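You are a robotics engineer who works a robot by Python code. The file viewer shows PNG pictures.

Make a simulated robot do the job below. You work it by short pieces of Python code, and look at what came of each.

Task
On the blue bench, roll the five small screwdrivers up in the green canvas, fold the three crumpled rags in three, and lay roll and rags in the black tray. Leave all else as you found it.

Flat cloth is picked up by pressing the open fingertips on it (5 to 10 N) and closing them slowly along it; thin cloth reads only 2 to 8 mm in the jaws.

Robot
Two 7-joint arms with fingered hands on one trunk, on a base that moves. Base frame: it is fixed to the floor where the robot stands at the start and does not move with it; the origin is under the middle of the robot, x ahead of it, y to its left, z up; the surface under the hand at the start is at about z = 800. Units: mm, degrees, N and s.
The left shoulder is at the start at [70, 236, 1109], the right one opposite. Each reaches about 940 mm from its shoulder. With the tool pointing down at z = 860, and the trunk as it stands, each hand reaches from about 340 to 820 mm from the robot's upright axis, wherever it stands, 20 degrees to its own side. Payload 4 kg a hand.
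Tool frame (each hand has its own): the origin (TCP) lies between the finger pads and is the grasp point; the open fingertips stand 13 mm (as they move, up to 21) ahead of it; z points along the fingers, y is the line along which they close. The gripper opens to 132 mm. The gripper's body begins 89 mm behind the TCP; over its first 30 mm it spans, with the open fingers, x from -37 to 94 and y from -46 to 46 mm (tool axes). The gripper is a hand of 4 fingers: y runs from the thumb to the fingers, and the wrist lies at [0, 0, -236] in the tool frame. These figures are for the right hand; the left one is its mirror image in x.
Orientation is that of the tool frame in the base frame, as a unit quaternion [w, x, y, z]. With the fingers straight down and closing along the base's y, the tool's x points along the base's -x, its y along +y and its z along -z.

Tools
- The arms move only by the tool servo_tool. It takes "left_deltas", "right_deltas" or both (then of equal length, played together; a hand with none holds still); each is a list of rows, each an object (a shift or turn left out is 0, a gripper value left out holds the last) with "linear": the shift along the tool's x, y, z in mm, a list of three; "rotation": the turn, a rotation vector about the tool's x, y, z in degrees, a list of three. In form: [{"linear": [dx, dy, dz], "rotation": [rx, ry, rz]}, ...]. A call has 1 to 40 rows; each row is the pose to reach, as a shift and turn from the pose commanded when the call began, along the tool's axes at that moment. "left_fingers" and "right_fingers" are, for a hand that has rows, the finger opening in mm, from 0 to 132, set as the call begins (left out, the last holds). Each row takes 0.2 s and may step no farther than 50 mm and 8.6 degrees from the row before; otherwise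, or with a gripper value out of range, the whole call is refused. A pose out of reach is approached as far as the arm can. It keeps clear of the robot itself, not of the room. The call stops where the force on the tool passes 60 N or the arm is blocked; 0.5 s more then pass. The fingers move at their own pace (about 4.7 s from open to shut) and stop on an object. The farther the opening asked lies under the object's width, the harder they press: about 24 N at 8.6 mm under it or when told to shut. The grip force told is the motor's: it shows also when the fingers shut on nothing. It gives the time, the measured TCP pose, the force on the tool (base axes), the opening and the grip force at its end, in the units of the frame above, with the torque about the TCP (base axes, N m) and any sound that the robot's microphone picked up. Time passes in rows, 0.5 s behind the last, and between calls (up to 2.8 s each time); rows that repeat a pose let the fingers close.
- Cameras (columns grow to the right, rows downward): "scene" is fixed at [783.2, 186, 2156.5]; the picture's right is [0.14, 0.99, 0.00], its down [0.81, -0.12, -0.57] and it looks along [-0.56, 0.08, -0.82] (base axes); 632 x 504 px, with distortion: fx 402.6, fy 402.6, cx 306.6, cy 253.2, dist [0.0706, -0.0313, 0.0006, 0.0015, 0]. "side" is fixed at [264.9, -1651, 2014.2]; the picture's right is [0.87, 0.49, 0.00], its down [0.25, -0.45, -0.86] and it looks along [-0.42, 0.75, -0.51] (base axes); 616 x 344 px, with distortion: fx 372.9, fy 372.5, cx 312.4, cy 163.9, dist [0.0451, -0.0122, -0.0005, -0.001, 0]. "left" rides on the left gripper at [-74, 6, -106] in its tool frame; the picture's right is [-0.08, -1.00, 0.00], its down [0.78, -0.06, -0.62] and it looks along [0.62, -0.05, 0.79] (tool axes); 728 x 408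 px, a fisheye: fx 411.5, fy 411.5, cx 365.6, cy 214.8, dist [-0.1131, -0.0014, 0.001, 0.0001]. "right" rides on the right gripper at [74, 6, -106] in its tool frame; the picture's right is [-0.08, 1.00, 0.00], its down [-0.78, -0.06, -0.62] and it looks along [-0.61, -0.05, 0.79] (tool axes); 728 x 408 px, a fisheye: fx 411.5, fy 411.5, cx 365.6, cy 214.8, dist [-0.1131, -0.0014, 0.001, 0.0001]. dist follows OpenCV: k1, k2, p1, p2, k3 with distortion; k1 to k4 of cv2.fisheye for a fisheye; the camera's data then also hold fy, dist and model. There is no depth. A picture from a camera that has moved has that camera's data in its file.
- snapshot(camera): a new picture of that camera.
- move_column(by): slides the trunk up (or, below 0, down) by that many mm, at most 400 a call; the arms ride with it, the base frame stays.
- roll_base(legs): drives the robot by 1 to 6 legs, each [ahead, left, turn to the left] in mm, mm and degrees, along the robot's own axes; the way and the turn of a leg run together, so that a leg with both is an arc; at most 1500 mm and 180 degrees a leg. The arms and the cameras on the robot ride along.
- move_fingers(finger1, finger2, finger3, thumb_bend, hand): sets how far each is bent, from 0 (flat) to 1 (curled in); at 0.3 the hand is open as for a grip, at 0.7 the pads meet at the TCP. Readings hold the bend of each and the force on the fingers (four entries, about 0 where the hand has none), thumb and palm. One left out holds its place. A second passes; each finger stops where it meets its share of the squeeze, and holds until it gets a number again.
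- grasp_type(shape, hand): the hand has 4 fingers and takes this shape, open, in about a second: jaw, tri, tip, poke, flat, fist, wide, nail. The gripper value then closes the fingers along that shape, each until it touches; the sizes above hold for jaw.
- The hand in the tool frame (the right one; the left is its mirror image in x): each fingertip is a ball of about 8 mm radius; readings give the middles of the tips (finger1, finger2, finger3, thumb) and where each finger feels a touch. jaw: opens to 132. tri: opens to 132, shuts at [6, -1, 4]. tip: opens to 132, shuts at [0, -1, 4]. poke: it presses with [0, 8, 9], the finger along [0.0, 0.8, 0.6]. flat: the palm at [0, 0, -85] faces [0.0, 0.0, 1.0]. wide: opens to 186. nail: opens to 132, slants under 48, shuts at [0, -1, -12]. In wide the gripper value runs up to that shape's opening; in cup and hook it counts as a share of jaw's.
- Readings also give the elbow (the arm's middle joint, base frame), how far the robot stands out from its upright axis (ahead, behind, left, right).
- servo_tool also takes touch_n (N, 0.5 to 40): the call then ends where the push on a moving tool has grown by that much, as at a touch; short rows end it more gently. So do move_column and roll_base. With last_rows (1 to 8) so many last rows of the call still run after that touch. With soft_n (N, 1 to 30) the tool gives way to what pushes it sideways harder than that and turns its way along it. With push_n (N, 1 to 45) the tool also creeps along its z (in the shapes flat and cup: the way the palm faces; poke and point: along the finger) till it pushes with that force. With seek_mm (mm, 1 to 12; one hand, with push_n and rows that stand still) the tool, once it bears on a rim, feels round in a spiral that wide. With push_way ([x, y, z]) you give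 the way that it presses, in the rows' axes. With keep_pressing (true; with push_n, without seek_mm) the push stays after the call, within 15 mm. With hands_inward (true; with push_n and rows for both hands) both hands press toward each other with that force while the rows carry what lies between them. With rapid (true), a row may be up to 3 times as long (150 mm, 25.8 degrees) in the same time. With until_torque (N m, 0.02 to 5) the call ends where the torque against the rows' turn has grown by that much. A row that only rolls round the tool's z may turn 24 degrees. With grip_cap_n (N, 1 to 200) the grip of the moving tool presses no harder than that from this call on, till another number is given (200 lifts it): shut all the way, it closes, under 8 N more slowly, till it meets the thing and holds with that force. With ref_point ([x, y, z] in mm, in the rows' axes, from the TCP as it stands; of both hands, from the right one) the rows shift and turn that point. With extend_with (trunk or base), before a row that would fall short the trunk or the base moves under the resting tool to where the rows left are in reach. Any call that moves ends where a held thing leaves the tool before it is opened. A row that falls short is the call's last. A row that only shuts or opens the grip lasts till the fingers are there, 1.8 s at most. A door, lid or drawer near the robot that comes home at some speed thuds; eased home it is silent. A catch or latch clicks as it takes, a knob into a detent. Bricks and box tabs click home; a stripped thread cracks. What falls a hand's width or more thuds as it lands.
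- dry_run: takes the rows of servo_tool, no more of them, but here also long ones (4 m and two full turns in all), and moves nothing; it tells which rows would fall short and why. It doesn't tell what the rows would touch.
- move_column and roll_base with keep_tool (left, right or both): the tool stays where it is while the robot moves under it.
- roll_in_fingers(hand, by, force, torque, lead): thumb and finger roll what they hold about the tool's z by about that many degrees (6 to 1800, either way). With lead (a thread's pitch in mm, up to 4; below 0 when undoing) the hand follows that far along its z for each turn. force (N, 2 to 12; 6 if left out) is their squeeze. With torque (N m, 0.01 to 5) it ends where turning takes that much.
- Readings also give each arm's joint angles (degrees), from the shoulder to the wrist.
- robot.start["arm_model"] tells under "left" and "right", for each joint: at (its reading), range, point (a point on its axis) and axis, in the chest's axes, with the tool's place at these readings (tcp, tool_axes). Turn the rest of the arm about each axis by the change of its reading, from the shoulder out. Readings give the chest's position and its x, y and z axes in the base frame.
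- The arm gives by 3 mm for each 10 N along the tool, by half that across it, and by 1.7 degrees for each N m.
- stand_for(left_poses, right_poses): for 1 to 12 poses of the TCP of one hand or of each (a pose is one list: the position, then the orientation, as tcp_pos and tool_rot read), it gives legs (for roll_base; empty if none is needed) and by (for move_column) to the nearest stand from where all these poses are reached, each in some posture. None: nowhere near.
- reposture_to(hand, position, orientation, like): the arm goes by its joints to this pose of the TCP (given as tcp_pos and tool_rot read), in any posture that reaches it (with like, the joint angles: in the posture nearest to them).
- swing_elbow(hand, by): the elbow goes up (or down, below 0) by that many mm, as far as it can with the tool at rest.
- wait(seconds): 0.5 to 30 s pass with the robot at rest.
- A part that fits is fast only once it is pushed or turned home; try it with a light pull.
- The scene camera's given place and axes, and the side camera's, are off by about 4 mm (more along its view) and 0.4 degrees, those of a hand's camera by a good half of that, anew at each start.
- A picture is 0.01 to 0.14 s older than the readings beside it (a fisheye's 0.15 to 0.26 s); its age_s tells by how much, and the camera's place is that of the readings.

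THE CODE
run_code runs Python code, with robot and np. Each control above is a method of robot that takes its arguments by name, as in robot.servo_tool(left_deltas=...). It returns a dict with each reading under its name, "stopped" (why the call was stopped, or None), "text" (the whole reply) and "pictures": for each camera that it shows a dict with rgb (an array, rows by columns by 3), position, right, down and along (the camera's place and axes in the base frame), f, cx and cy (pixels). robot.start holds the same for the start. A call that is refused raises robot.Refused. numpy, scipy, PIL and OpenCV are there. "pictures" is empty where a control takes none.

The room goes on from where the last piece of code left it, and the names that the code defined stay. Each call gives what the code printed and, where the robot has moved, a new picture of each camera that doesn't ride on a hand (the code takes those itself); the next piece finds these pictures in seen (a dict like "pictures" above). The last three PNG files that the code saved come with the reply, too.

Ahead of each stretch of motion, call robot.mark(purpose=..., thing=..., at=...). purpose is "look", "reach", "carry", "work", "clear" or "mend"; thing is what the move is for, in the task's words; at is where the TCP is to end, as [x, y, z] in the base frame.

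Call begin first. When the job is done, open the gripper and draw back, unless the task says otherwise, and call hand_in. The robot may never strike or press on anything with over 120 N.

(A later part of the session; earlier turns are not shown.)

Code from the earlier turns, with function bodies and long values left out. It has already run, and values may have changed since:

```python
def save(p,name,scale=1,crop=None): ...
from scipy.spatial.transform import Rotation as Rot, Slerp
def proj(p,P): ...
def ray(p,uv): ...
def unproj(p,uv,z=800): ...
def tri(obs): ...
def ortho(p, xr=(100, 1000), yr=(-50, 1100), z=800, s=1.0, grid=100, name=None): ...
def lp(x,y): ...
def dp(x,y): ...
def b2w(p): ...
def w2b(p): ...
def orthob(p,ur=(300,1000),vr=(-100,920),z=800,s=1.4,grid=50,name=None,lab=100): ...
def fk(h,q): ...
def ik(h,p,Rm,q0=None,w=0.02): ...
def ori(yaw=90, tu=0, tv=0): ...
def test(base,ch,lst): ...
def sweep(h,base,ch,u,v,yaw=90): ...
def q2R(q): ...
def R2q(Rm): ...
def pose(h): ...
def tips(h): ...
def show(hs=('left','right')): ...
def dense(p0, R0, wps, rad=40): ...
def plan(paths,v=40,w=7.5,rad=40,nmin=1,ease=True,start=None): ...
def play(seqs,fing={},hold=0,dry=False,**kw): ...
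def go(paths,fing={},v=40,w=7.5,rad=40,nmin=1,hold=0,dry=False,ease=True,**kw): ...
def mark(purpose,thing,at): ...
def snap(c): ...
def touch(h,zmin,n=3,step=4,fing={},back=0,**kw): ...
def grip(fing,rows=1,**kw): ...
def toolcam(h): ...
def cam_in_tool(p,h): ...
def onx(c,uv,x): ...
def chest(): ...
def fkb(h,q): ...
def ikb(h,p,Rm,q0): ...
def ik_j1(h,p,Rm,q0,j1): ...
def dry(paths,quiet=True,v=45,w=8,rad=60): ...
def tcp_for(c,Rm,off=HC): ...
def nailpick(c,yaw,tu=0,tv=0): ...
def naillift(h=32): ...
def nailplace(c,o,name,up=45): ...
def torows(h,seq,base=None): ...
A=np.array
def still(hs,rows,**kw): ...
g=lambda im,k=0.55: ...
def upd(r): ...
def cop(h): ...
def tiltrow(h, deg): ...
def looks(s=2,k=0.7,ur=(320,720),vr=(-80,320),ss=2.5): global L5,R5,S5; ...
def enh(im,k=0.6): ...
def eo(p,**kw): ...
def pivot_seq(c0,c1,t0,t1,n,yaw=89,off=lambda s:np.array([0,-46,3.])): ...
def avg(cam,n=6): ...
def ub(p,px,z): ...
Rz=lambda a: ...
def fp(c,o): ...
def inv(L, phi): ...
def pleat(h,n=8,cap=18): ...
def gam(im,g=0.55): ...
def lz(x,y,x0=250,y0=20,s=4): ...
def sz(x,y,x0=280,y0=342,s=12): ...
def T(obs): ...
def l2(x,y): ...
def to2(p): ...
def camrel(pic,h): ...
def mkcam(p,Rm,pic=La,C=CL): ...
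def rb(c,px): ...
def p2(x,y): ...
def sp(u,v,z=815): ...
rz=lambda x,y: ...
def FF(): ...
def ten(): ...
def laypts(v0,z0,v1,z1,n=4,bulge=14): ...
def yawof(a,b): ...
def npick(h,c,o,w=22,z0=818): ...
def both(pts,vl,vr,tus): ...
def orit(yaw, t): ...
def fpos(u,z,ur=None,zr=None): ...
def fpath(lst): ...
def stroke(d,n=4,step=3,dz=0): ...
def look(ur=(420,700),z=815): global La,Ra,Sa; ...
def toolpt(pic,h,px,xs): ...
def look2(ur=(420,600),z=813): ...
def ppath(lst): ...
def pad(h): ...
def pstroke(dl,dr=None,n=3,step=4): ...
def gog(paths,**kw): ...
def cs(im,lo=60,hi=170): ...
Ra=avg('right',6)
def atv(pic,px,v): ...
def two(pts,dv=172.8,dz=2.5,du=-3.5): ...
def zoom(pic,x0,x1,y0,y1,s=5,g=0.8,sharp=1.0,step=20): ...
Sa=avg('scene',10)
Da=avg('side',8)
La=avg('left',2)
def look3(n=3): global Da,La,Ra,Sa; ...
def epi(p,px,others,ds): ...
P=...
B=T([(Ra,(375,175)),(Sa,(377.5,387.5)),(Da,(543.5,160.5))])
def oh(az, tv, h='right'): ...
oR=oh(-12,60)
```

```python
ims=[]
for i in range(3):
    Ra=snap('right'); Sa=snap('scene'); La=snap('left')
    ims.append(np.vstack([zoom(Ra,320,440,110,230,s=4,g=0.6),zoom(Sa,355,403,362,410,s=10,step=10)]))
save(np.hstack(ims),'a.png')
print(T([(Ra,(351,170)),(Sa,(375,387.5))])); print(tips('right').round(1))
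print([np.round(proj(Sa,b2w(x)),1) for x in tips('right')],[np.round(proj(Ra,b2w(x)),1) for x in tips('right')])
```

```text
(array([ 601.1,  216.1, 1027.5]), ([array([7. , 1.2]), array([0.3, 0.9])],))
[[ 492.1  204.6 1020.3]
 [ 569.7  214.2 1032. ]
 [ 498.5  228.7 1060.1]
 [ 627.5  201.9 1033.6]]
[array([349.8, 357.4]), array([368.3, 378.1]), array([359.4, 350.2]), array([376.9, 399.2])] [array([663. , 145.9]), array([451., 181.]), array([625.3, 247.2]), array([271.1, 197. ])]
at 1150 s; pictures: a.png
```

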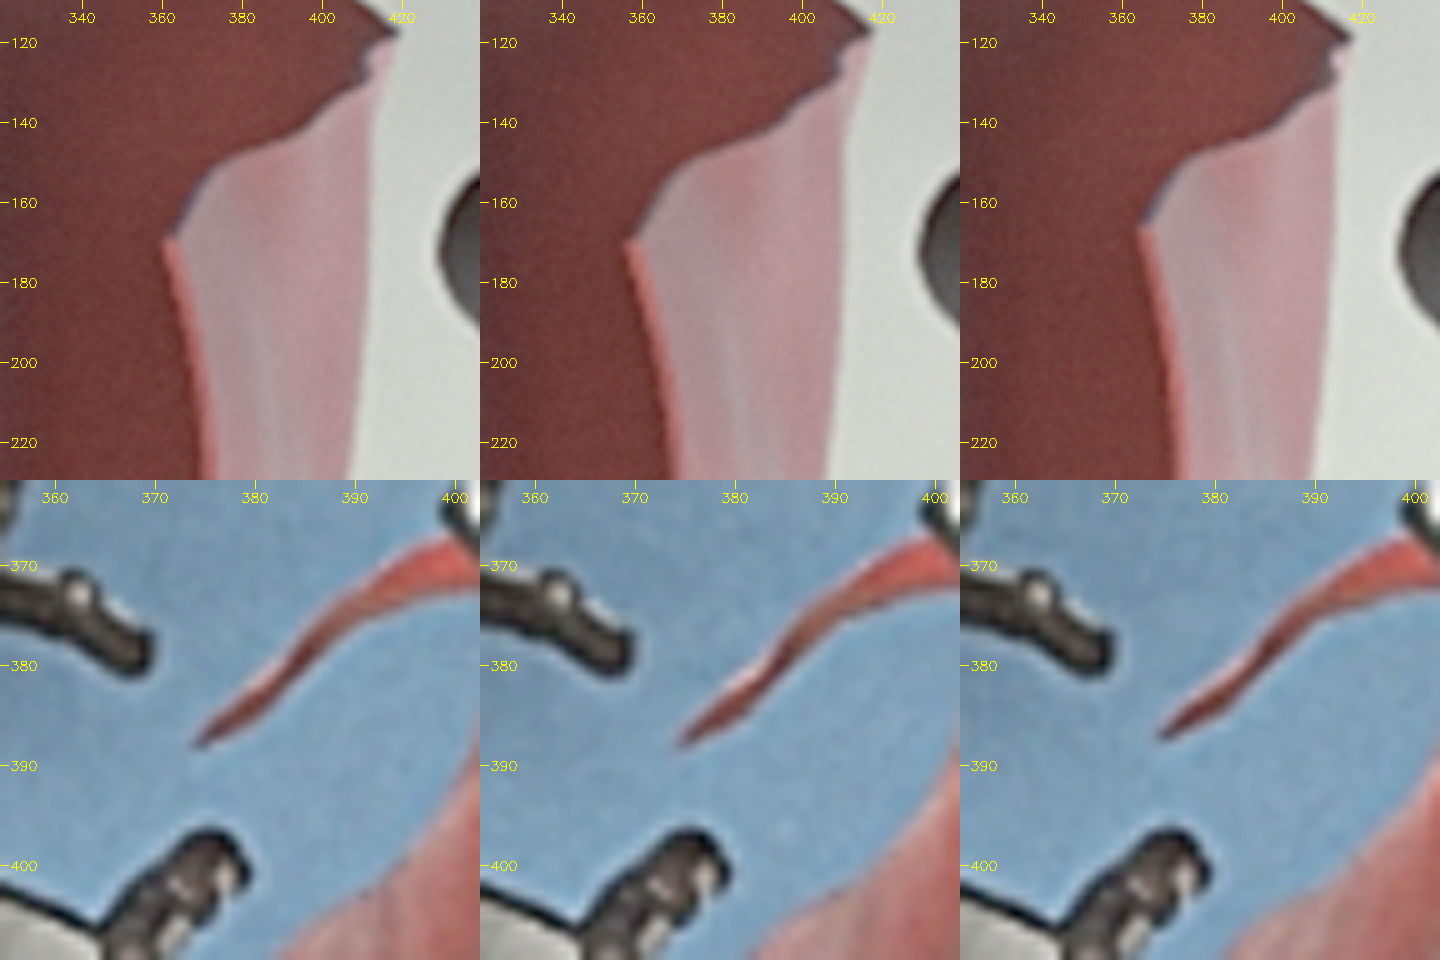

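```python
p,Rm=pose('right')
r=gog({'right':[(p+A([-1,21,4]),Rm)]},v=8)
grip({'right':0},rows=2,grip_cap_n=24)
show()
look3(2)
save(np.hstack([zoom(Sa,350,420,350,420,s=11,step=10),zoom(Da,515,585,120,190,s=11,step=10)]),'a.png')
```

```text
t 1154.2 stopped: None
left [ 630.6  280.3 1174.7] z [ 0.14 -0.3  -0.94] y [-0.05  0.95 -0.31] F [ 0.7 -2.2  1.1] w 0.0 gf 24.1 ff [0.0, 0.0, 0.0, 0.0, 0.0, 0.0] q [149, 34, -121, 95, -68, 50, -110]
right [ 595.9  226.3 1038.3] z [ 0.18  0.85 -0.5 ] y [-0.98  0.21 -0.  ] F [-1.2 -1.7  1.8] w 0.0 gf 24.1 ff [0.0, 0.0, 0.0, 0.0, 0.0, 0.0] q [106, 40, -101, 120, -23, 4, 9]
at 1155 s; pictures: scene, side, lr.png, a.png
```

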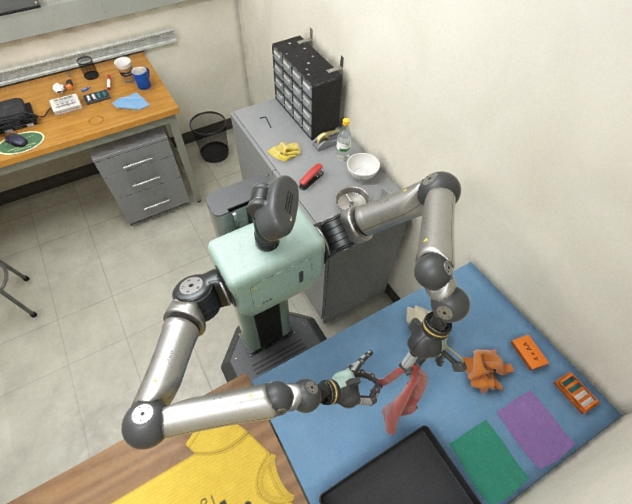

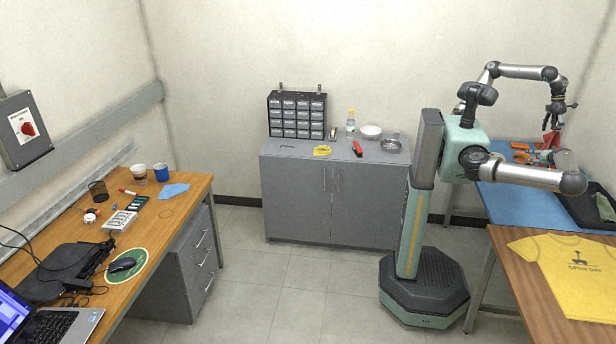

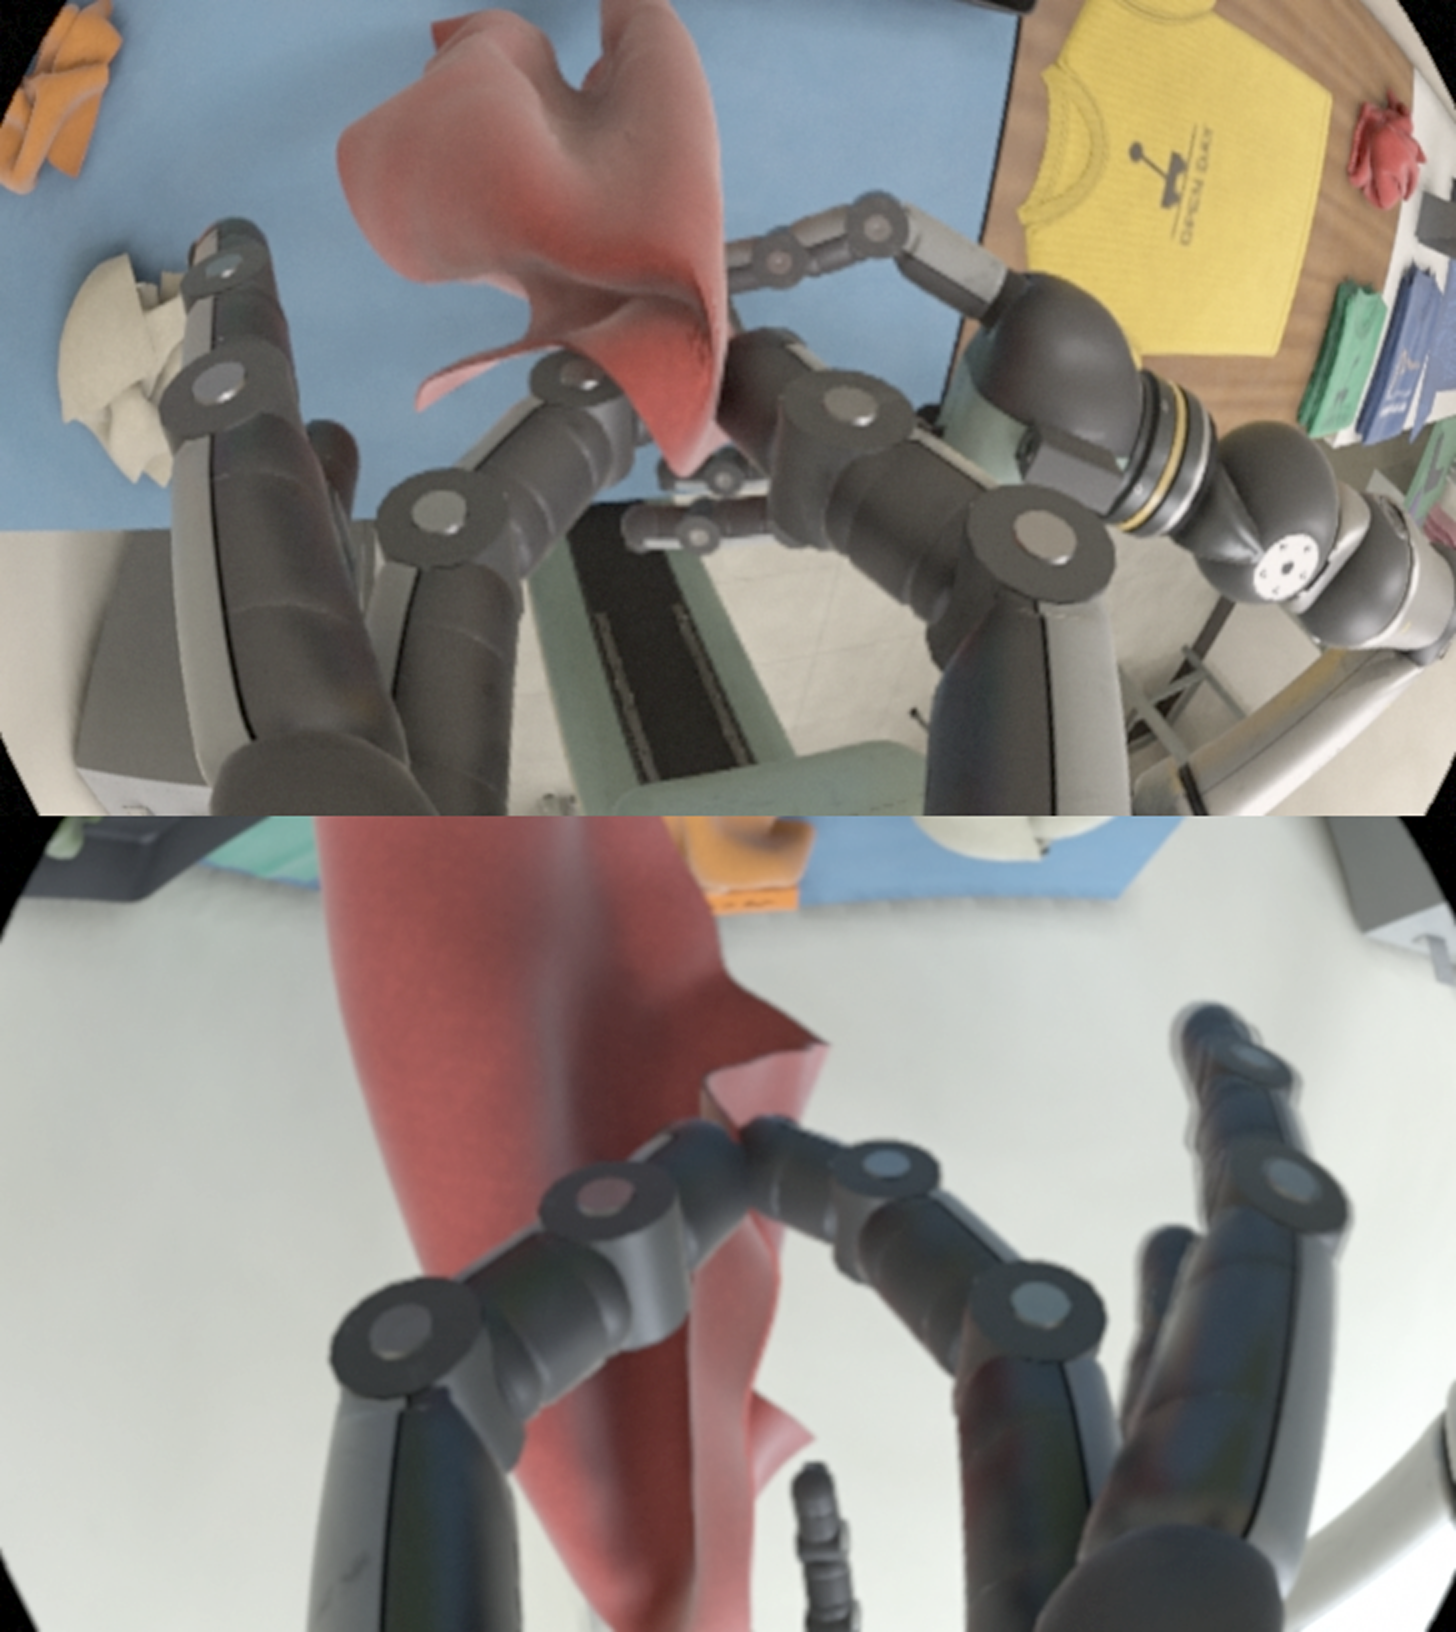

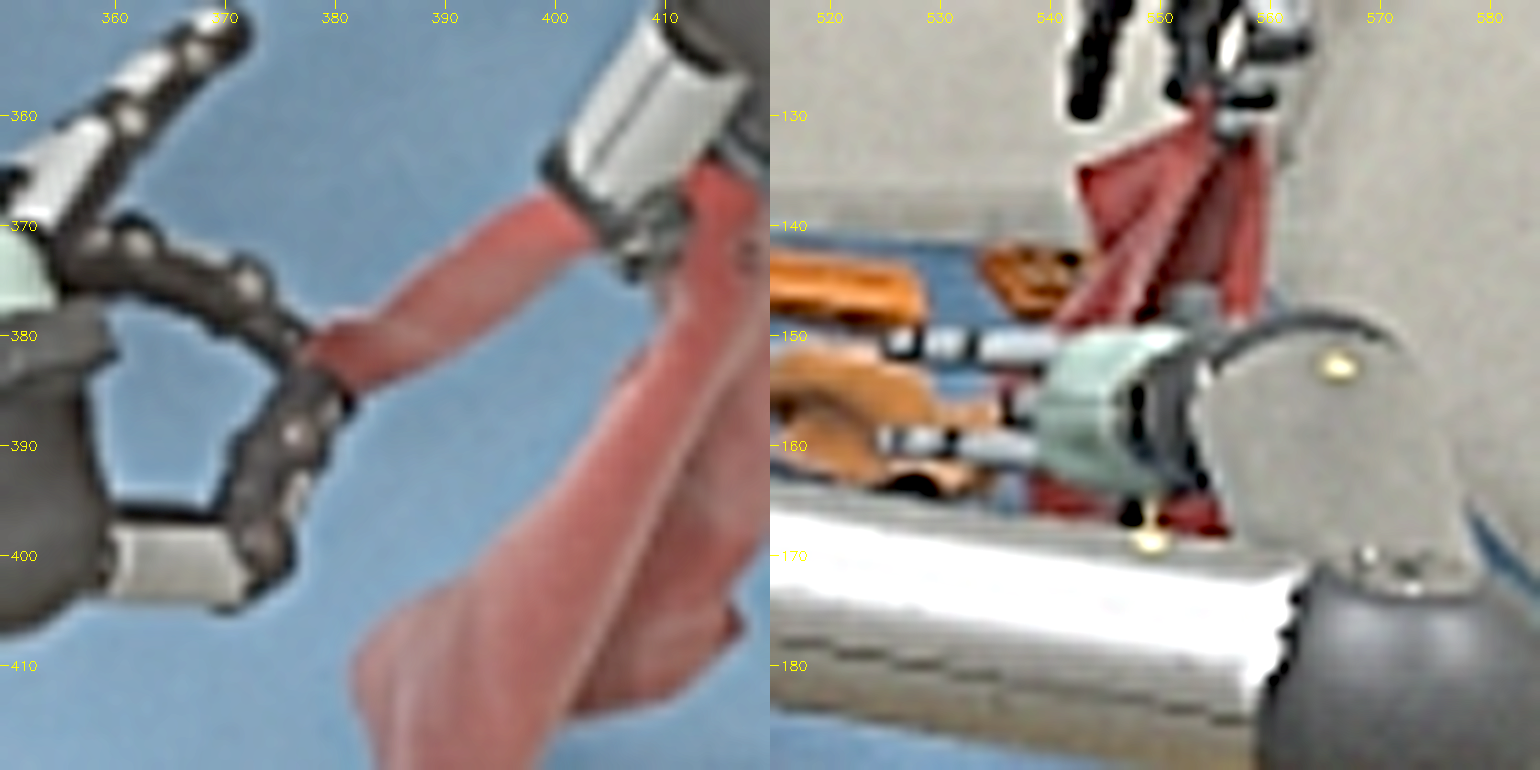

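```python
print('A',T([(La,(209,204)),(Ra,(407,311)),(Da,(542.5,135))]))
print('tipsL',tips('left').round(0),'tipsR',tips('right').round(0))
mark('work','red rag',(625,135,1175))
P={'left':[((630,278,1174),ori(30,8,-20)),((630,270,1170),ori(70,8,-22))],'right':[((608,175,1090),oh(-8,50)),((625,140,1170),ori(90,8,30))]}
print(dry(P))
r=gog(P,v=16,w=5,hold=3)
show()
look3(2)
save(np.hstack([zoom(Sa,320,460,330,470,s=6,step=10),zoom(Da,490,610,100,220,s=7,step=10)]),'a.png')
```

```text
A (array([ 598.6,  329.1, 1117.1]), ([array([ 3.8, -3.8]), array([ 4.1, -3.4]), array([ 0.3, -0.5])],))
tipsL [[ 648.  365. 1151.]
 [ 631.  284. 1167.]
 [ 604.  351. 1143.]
 [ 632.  274. 1174.]] tipsR [[ 509.  233. 1020.]
 [ 592.  233. 1035.]
 [ 513.  255. 1059.]
 [ 602.  228. 1037.]]
(9, 'every row is in reach')
t 1159.9 stopped: None
left [ 629.9  269.9 1170.2] z [ 0.14 -0.37 -0.92] y [-0.93  0.27 -0.25] F [ 0.6 -1.5 -0.9] w 0.0 gf 23.9 ff [0.0, 0.1, 0.0, 0.1, 0.0, 0.1] q [142, 39, -111, 96, -72, 46, -42]
right [ 624.6  140.  1170.2] z [ 0.14  0.5  -0.86] y [-0.99  0.07 -0.12] F [-0.5 -0.7  1.1] w 0.0 gf 24.1 ff [0.0, 0.0, 0.0, 0.1, 0.0, 0.0] q [136, 29, -104, 98, -56, 40, 1]
at 1161 s; pictures: scene, side, lr.png, a.png
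```

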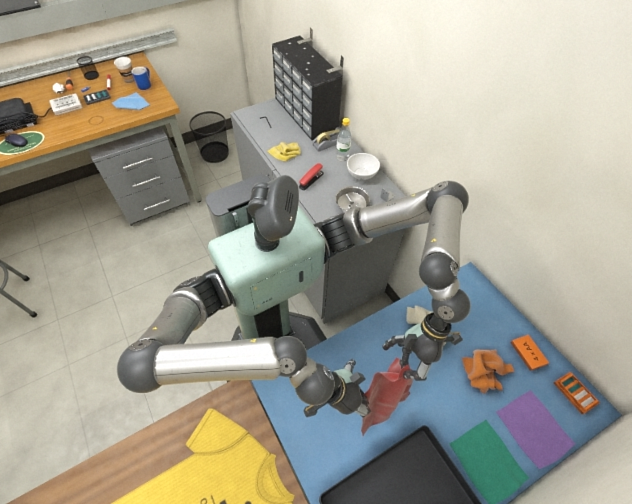

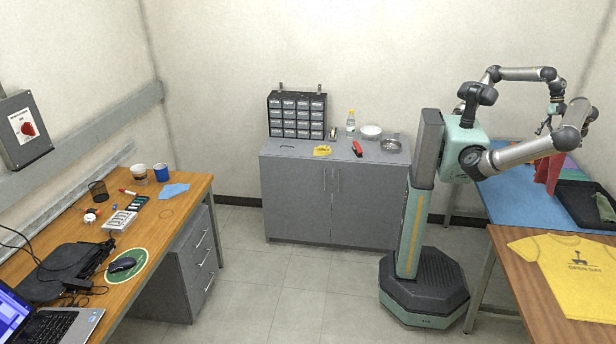

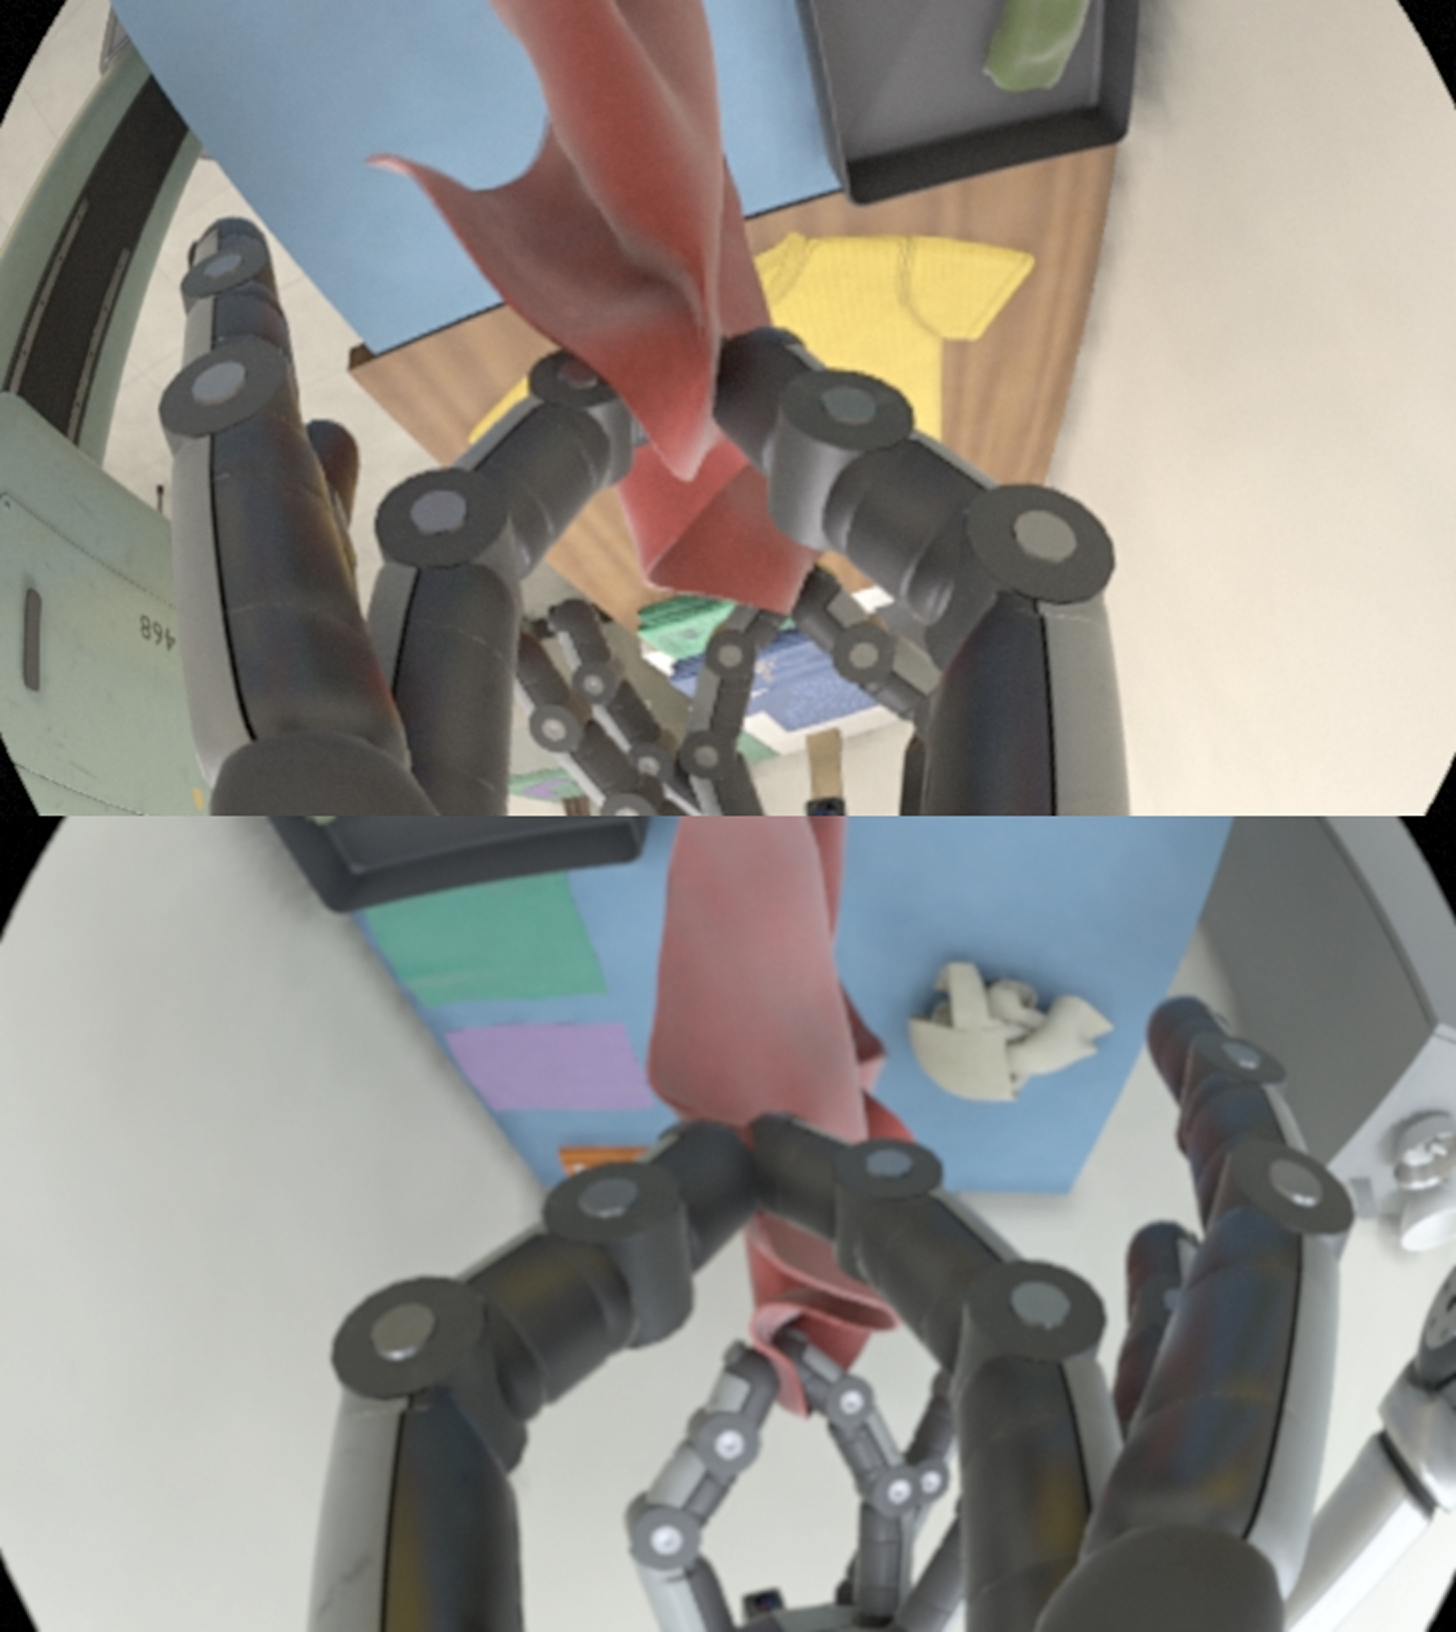

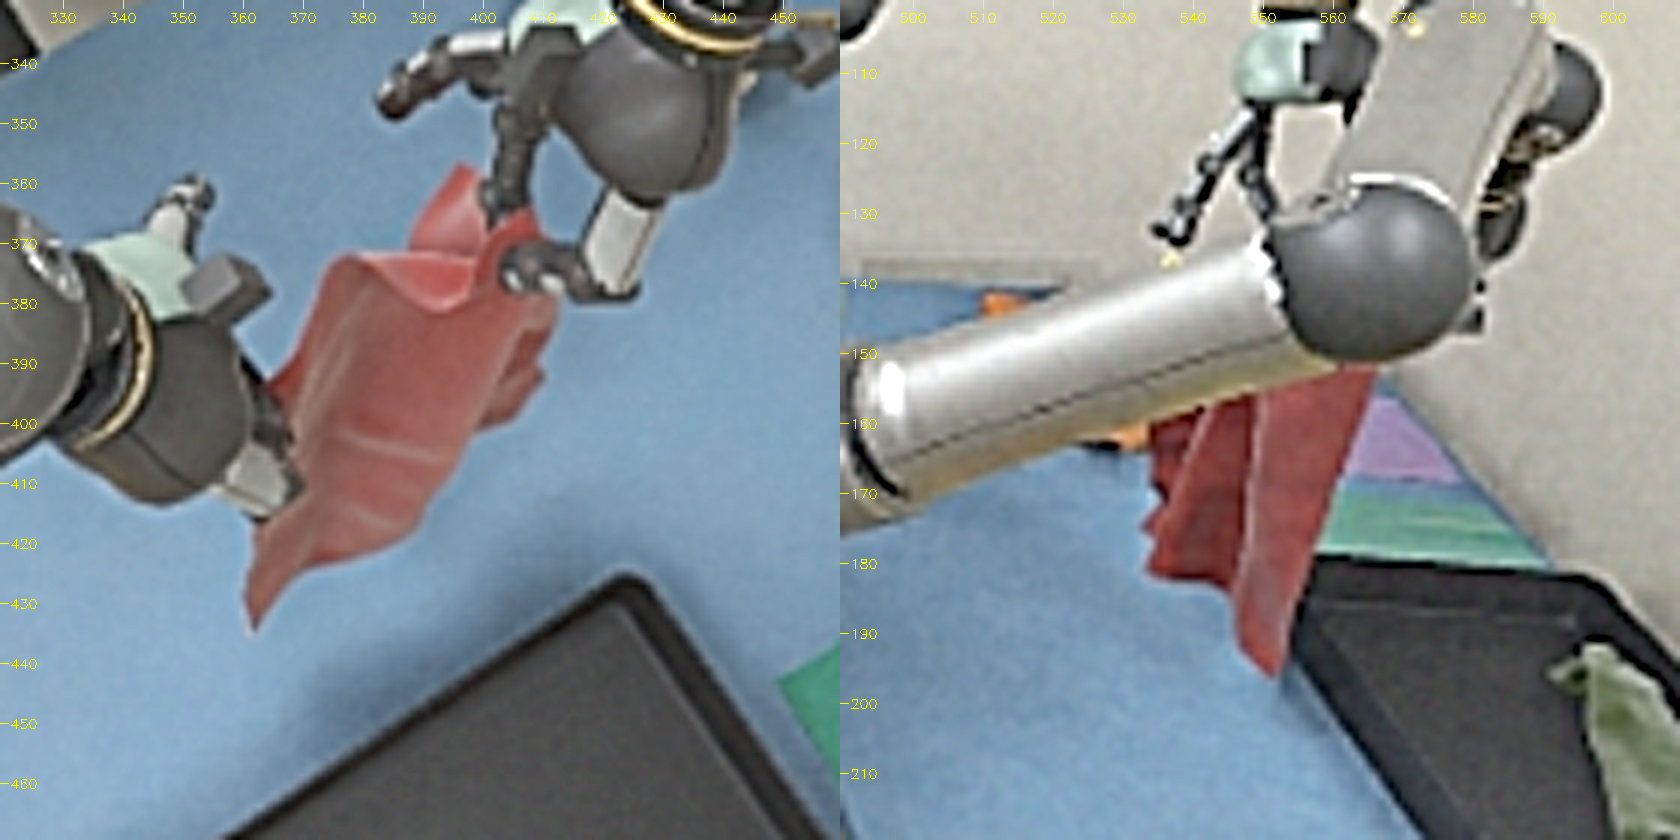

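```python
print('C',T([(Sa,(361.5,434.5)),(Da,(552,196.5))]))
P={'left':[((630,275,1120),ori(82,4,-32)),((630,240,1060),ori(90,0,-45))],'right':[((622,140,1190),ori(90,9,30)),((620,140,1205),ori(90,10,30))]}
print(dry(P))
r=gog(P,v=18,w=5)
grip({'left':50},rows=1)
mark('reach','red rag',(620,200,930))
r=gog({'left':[((630,290,1040),ori(90,0,-50)),((620,330,950),ori(90,0,-55))]},v=25,w=5,hold=4)
show()
look3(2)
save(np.hstack([zoom(Sa,320,460,330,470,s=6,step=10),zoom(Da,490,610,100,220,s=7,step=10)]),'a.png')
```

```text
C (array([660.7, 154.3, 844.3]), ([array([-0. ,  0.6]), array([-0.3, -0.2])],))
(5, 'every row is in reach')
t 1169.7 stopped: None
left [619.6 334.9 940.5] z [-0.   -0.82 -0.58] y [-1.  0.  0.] F [ 2.  -0.4 -2.3] w 50.5 gf 0.0 ff [0.1, 0.0, 0.1, 0.0, 0.0, 0.1] q [105, 68, -112, 102, -41, 46, -38]
right [ 619.9  140.7 1204.6] z [ 0.17  0.49 -0.86] y [-0.99  0.08 -0.15] F [-0.4 -1.   1.2] w 0.0 gf 23.7 ff [0.0, 0.1, 0.0, 0.0, 0.1, 0.0] q [140, 28, -103, 96, -58, 42, 0]
at 1171 s; pictures: scene, side, lr.png, a.png
```

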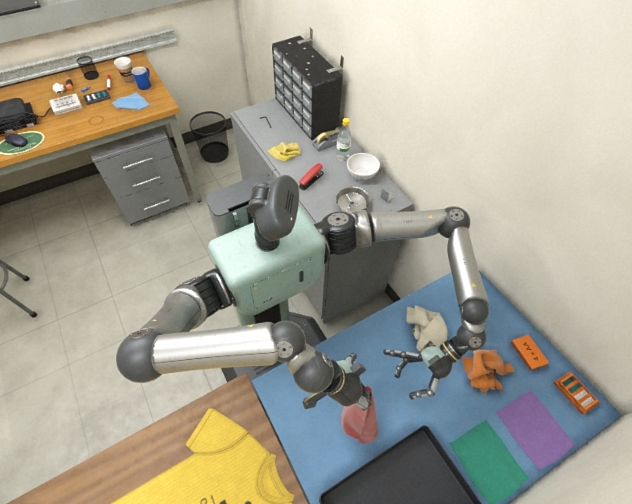

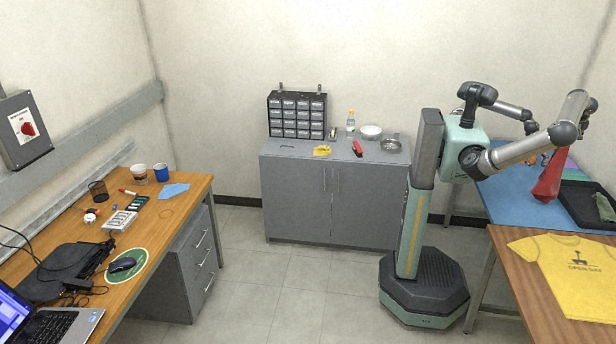

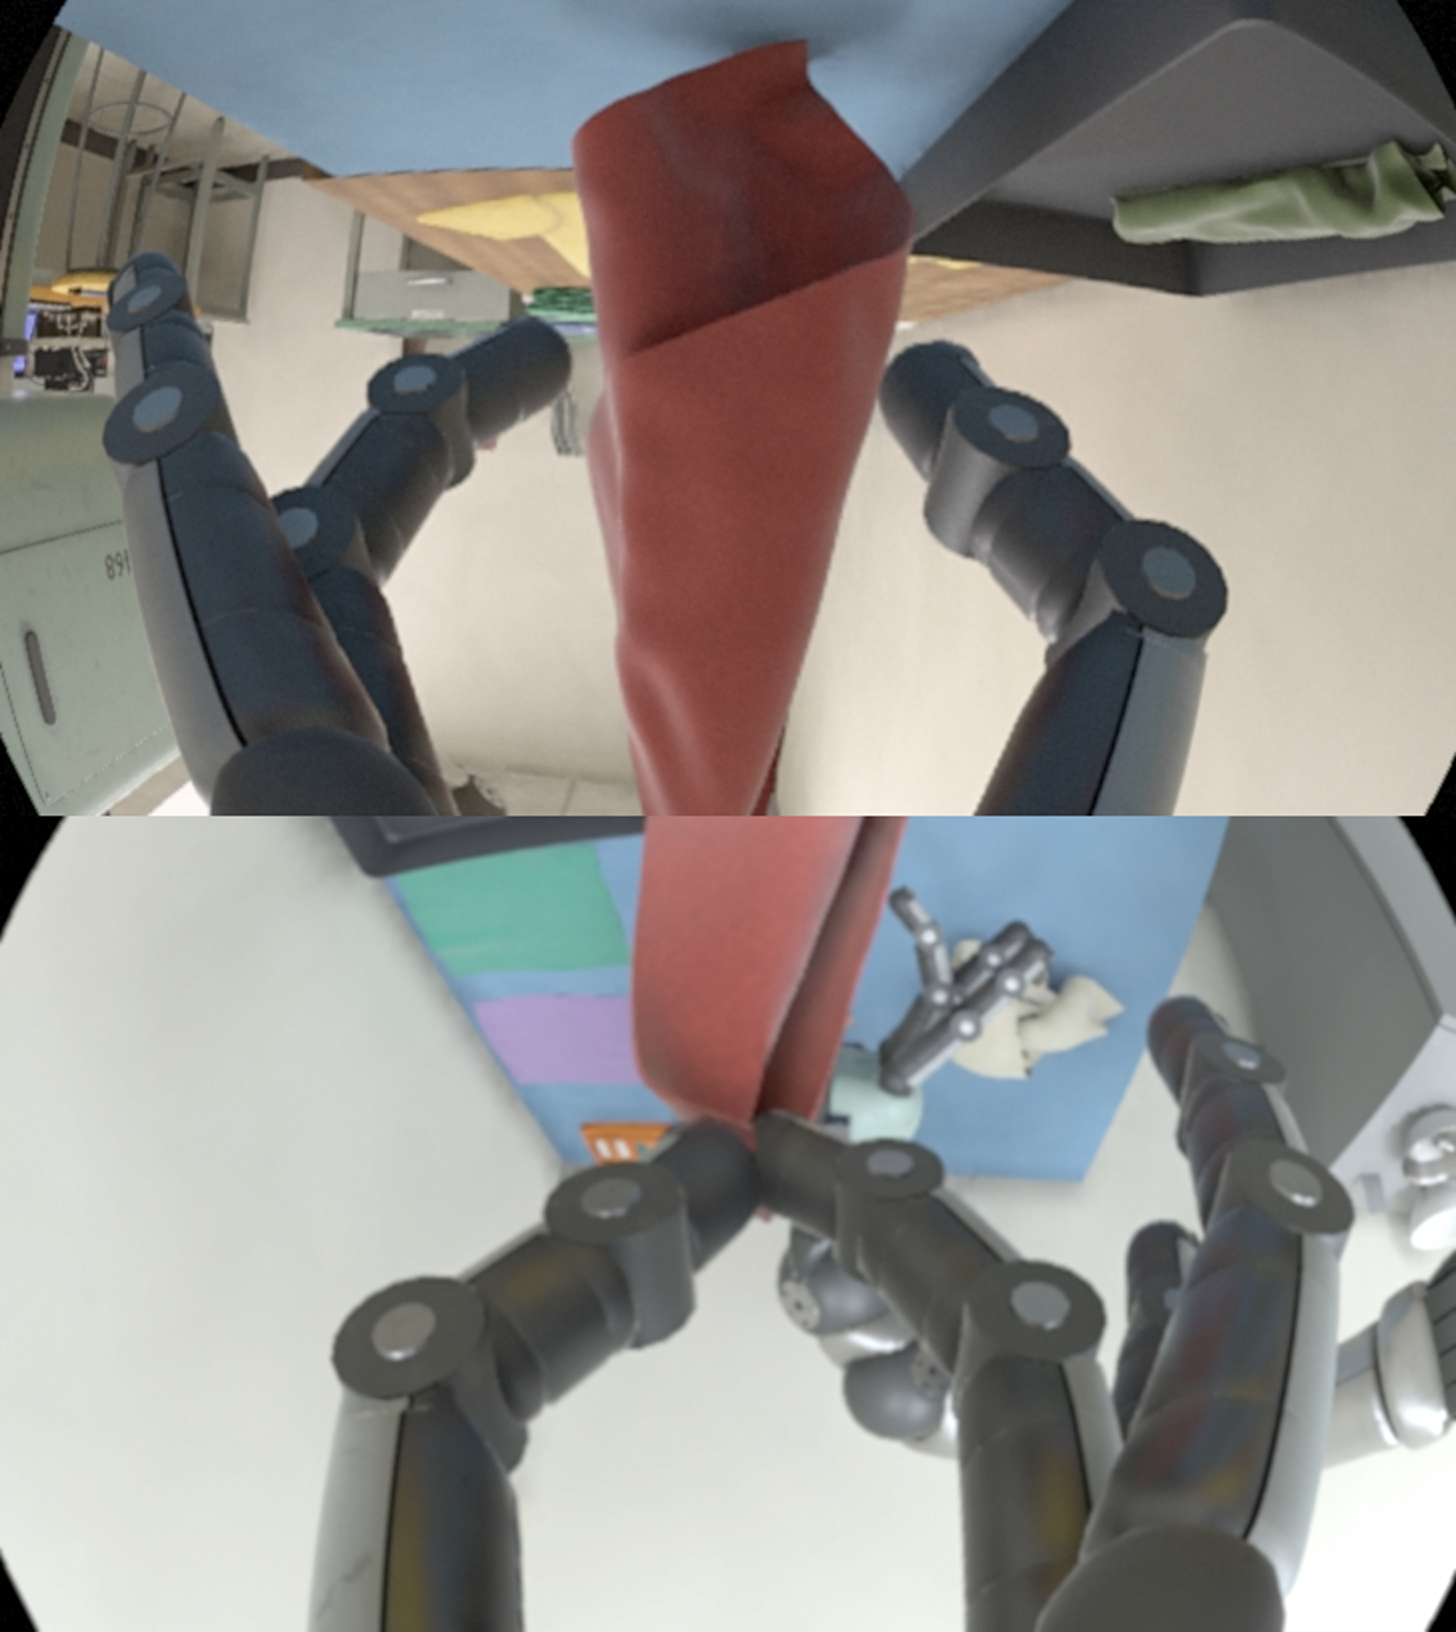

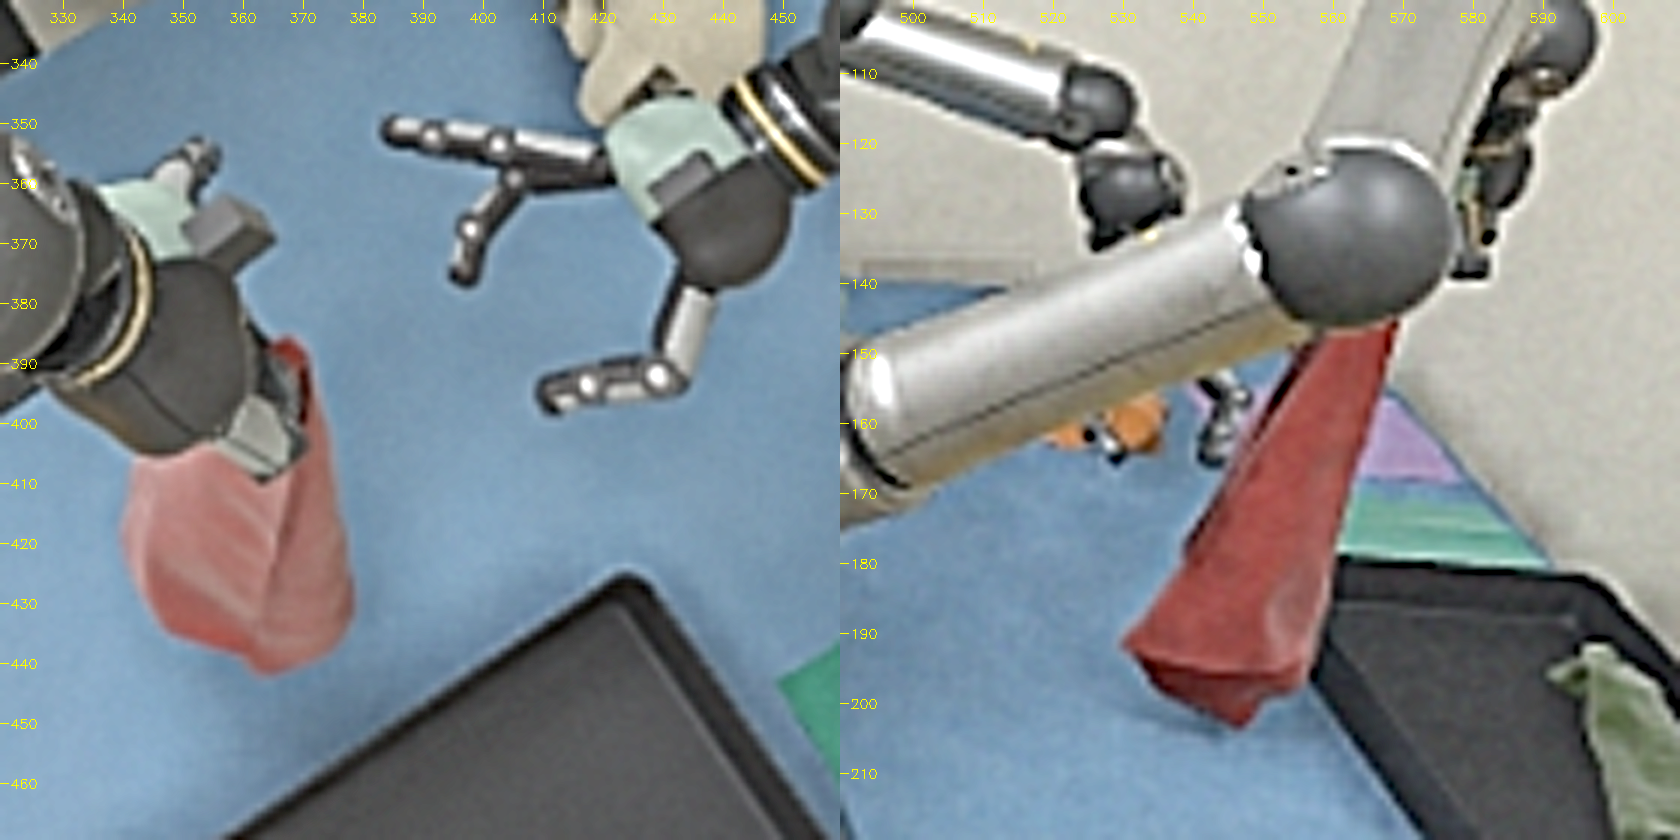

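```python
look3(4)
save(np.hstack([zoom(La,270,470,10,400,s=3,g=0.6),zoom(Da,520,580,130,208,s=15,step=10)]),'lr.png')
epi(Da,(539,178.5),[La],np.arange(2050,2300,25))
print('D',T([(La,(402,21)),(Da,(547,203.5))]))
```

```text
2050 [ 478.  -24. 1054.] [[235.3, 278.4]]
2075 [ 488.   -4. 1042.] [[238.9, 272.9]]
2100 [ 498.   15. 1031.] [[242.9, 266.9]]
2125 [ 508.   35. 1019.] [[247.4, 260.3]]
2150 [ 518.   55. 1007.] [[252.3, 253.0]]
2175 [528.  74. 996.] [[257.9, 244.8]]
2200 [538.  94. 984.] [[264.2, 235.6]]
2225 [549. 113. 972.] [[271.4, 225.2]]
2250 [559. 133. 960.] [[279.6, 213.5]]
2275 [569. 153. 949.] [[289.1, 200.2]]
D (array([649.4, 153.7, 795.8]), ([array([2.6, 1.8]), array([-0.6,  0.1])],))
at 1171 s; pictures: lr.png
```

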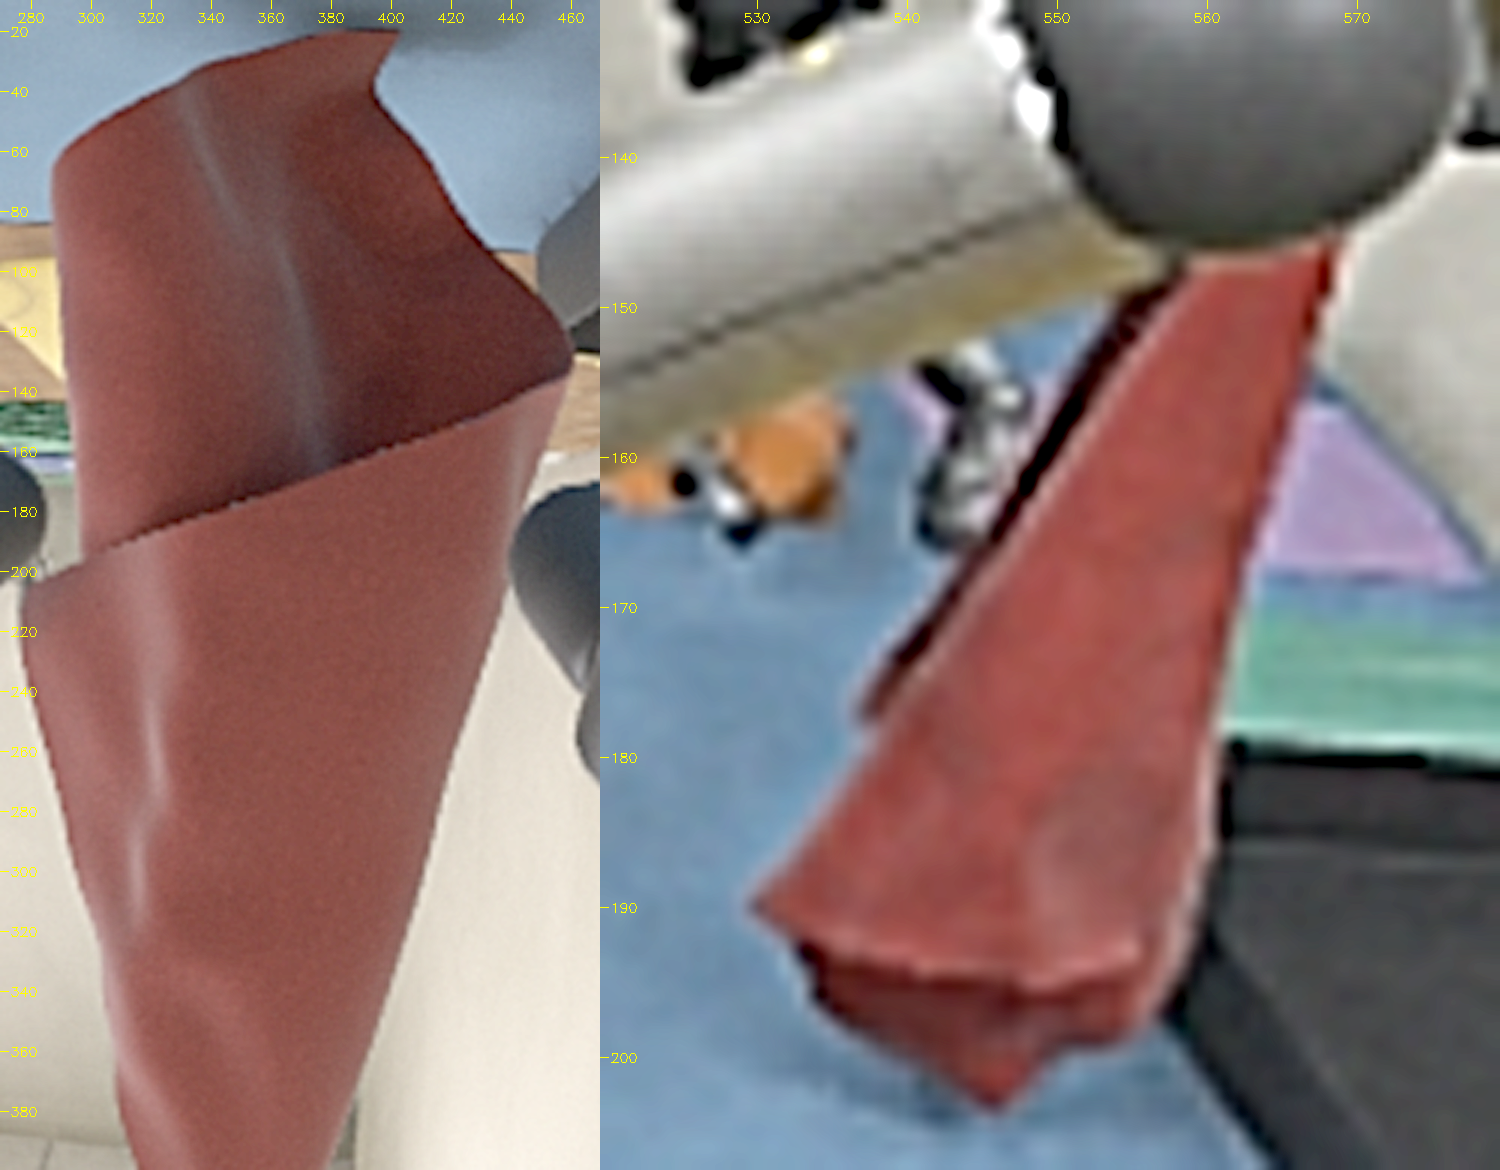

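```python
def rz(a,Rm): return Rot.from_euler('z',a,degrees=True).as_matrix()@Rm
R0_=ori(90,10,30)
P={'right':[((615,140,1218),rz(-40,R0_)),((610,140,1222),rz(-80,R0_))],'left':[((622,320,950),ori(90,0,-55)),((628,300,965),ori(90,0,-55))]}
print(dry(P))
r=gog(P,v=16,w=4.5,hold=5)
show()
look3(2)
save(np.hstack([zoom(Sa,320,460,330,470,s=6,step=10),zoom(Da,490,610,100,220,s=7,step=10)]),'a.png')
```

```text
(11, 'every row is in reach')
t 1176.5 stopped: None
left [627.8 300.  965.3] z [ 0.   -0.82 -0.57] y [-1.  0. -0.] F [ 1.5 -0.5 -1.7] w 50.5 gf 0.1 ff [0.0, 0.1, 0.0, 0.1, 0.1, 0.1] q [105, 65, -108, 104, -39, 44, -32]
right [ 609.9  139.6 1222.3] z [ 0.52 -0.08 -0.85] y [-0.09  0.98 -0.15] F [-0.3 -0.5  1.6] w 0.0 gf 23.3 ff [0.0, 0.1, 0.0, 0.1, 0.0, 0.0] q [159, 3, -113, 94, -73, 36, 79]
at 1177 s; pictures: scene, side, lr.png, a.png
```

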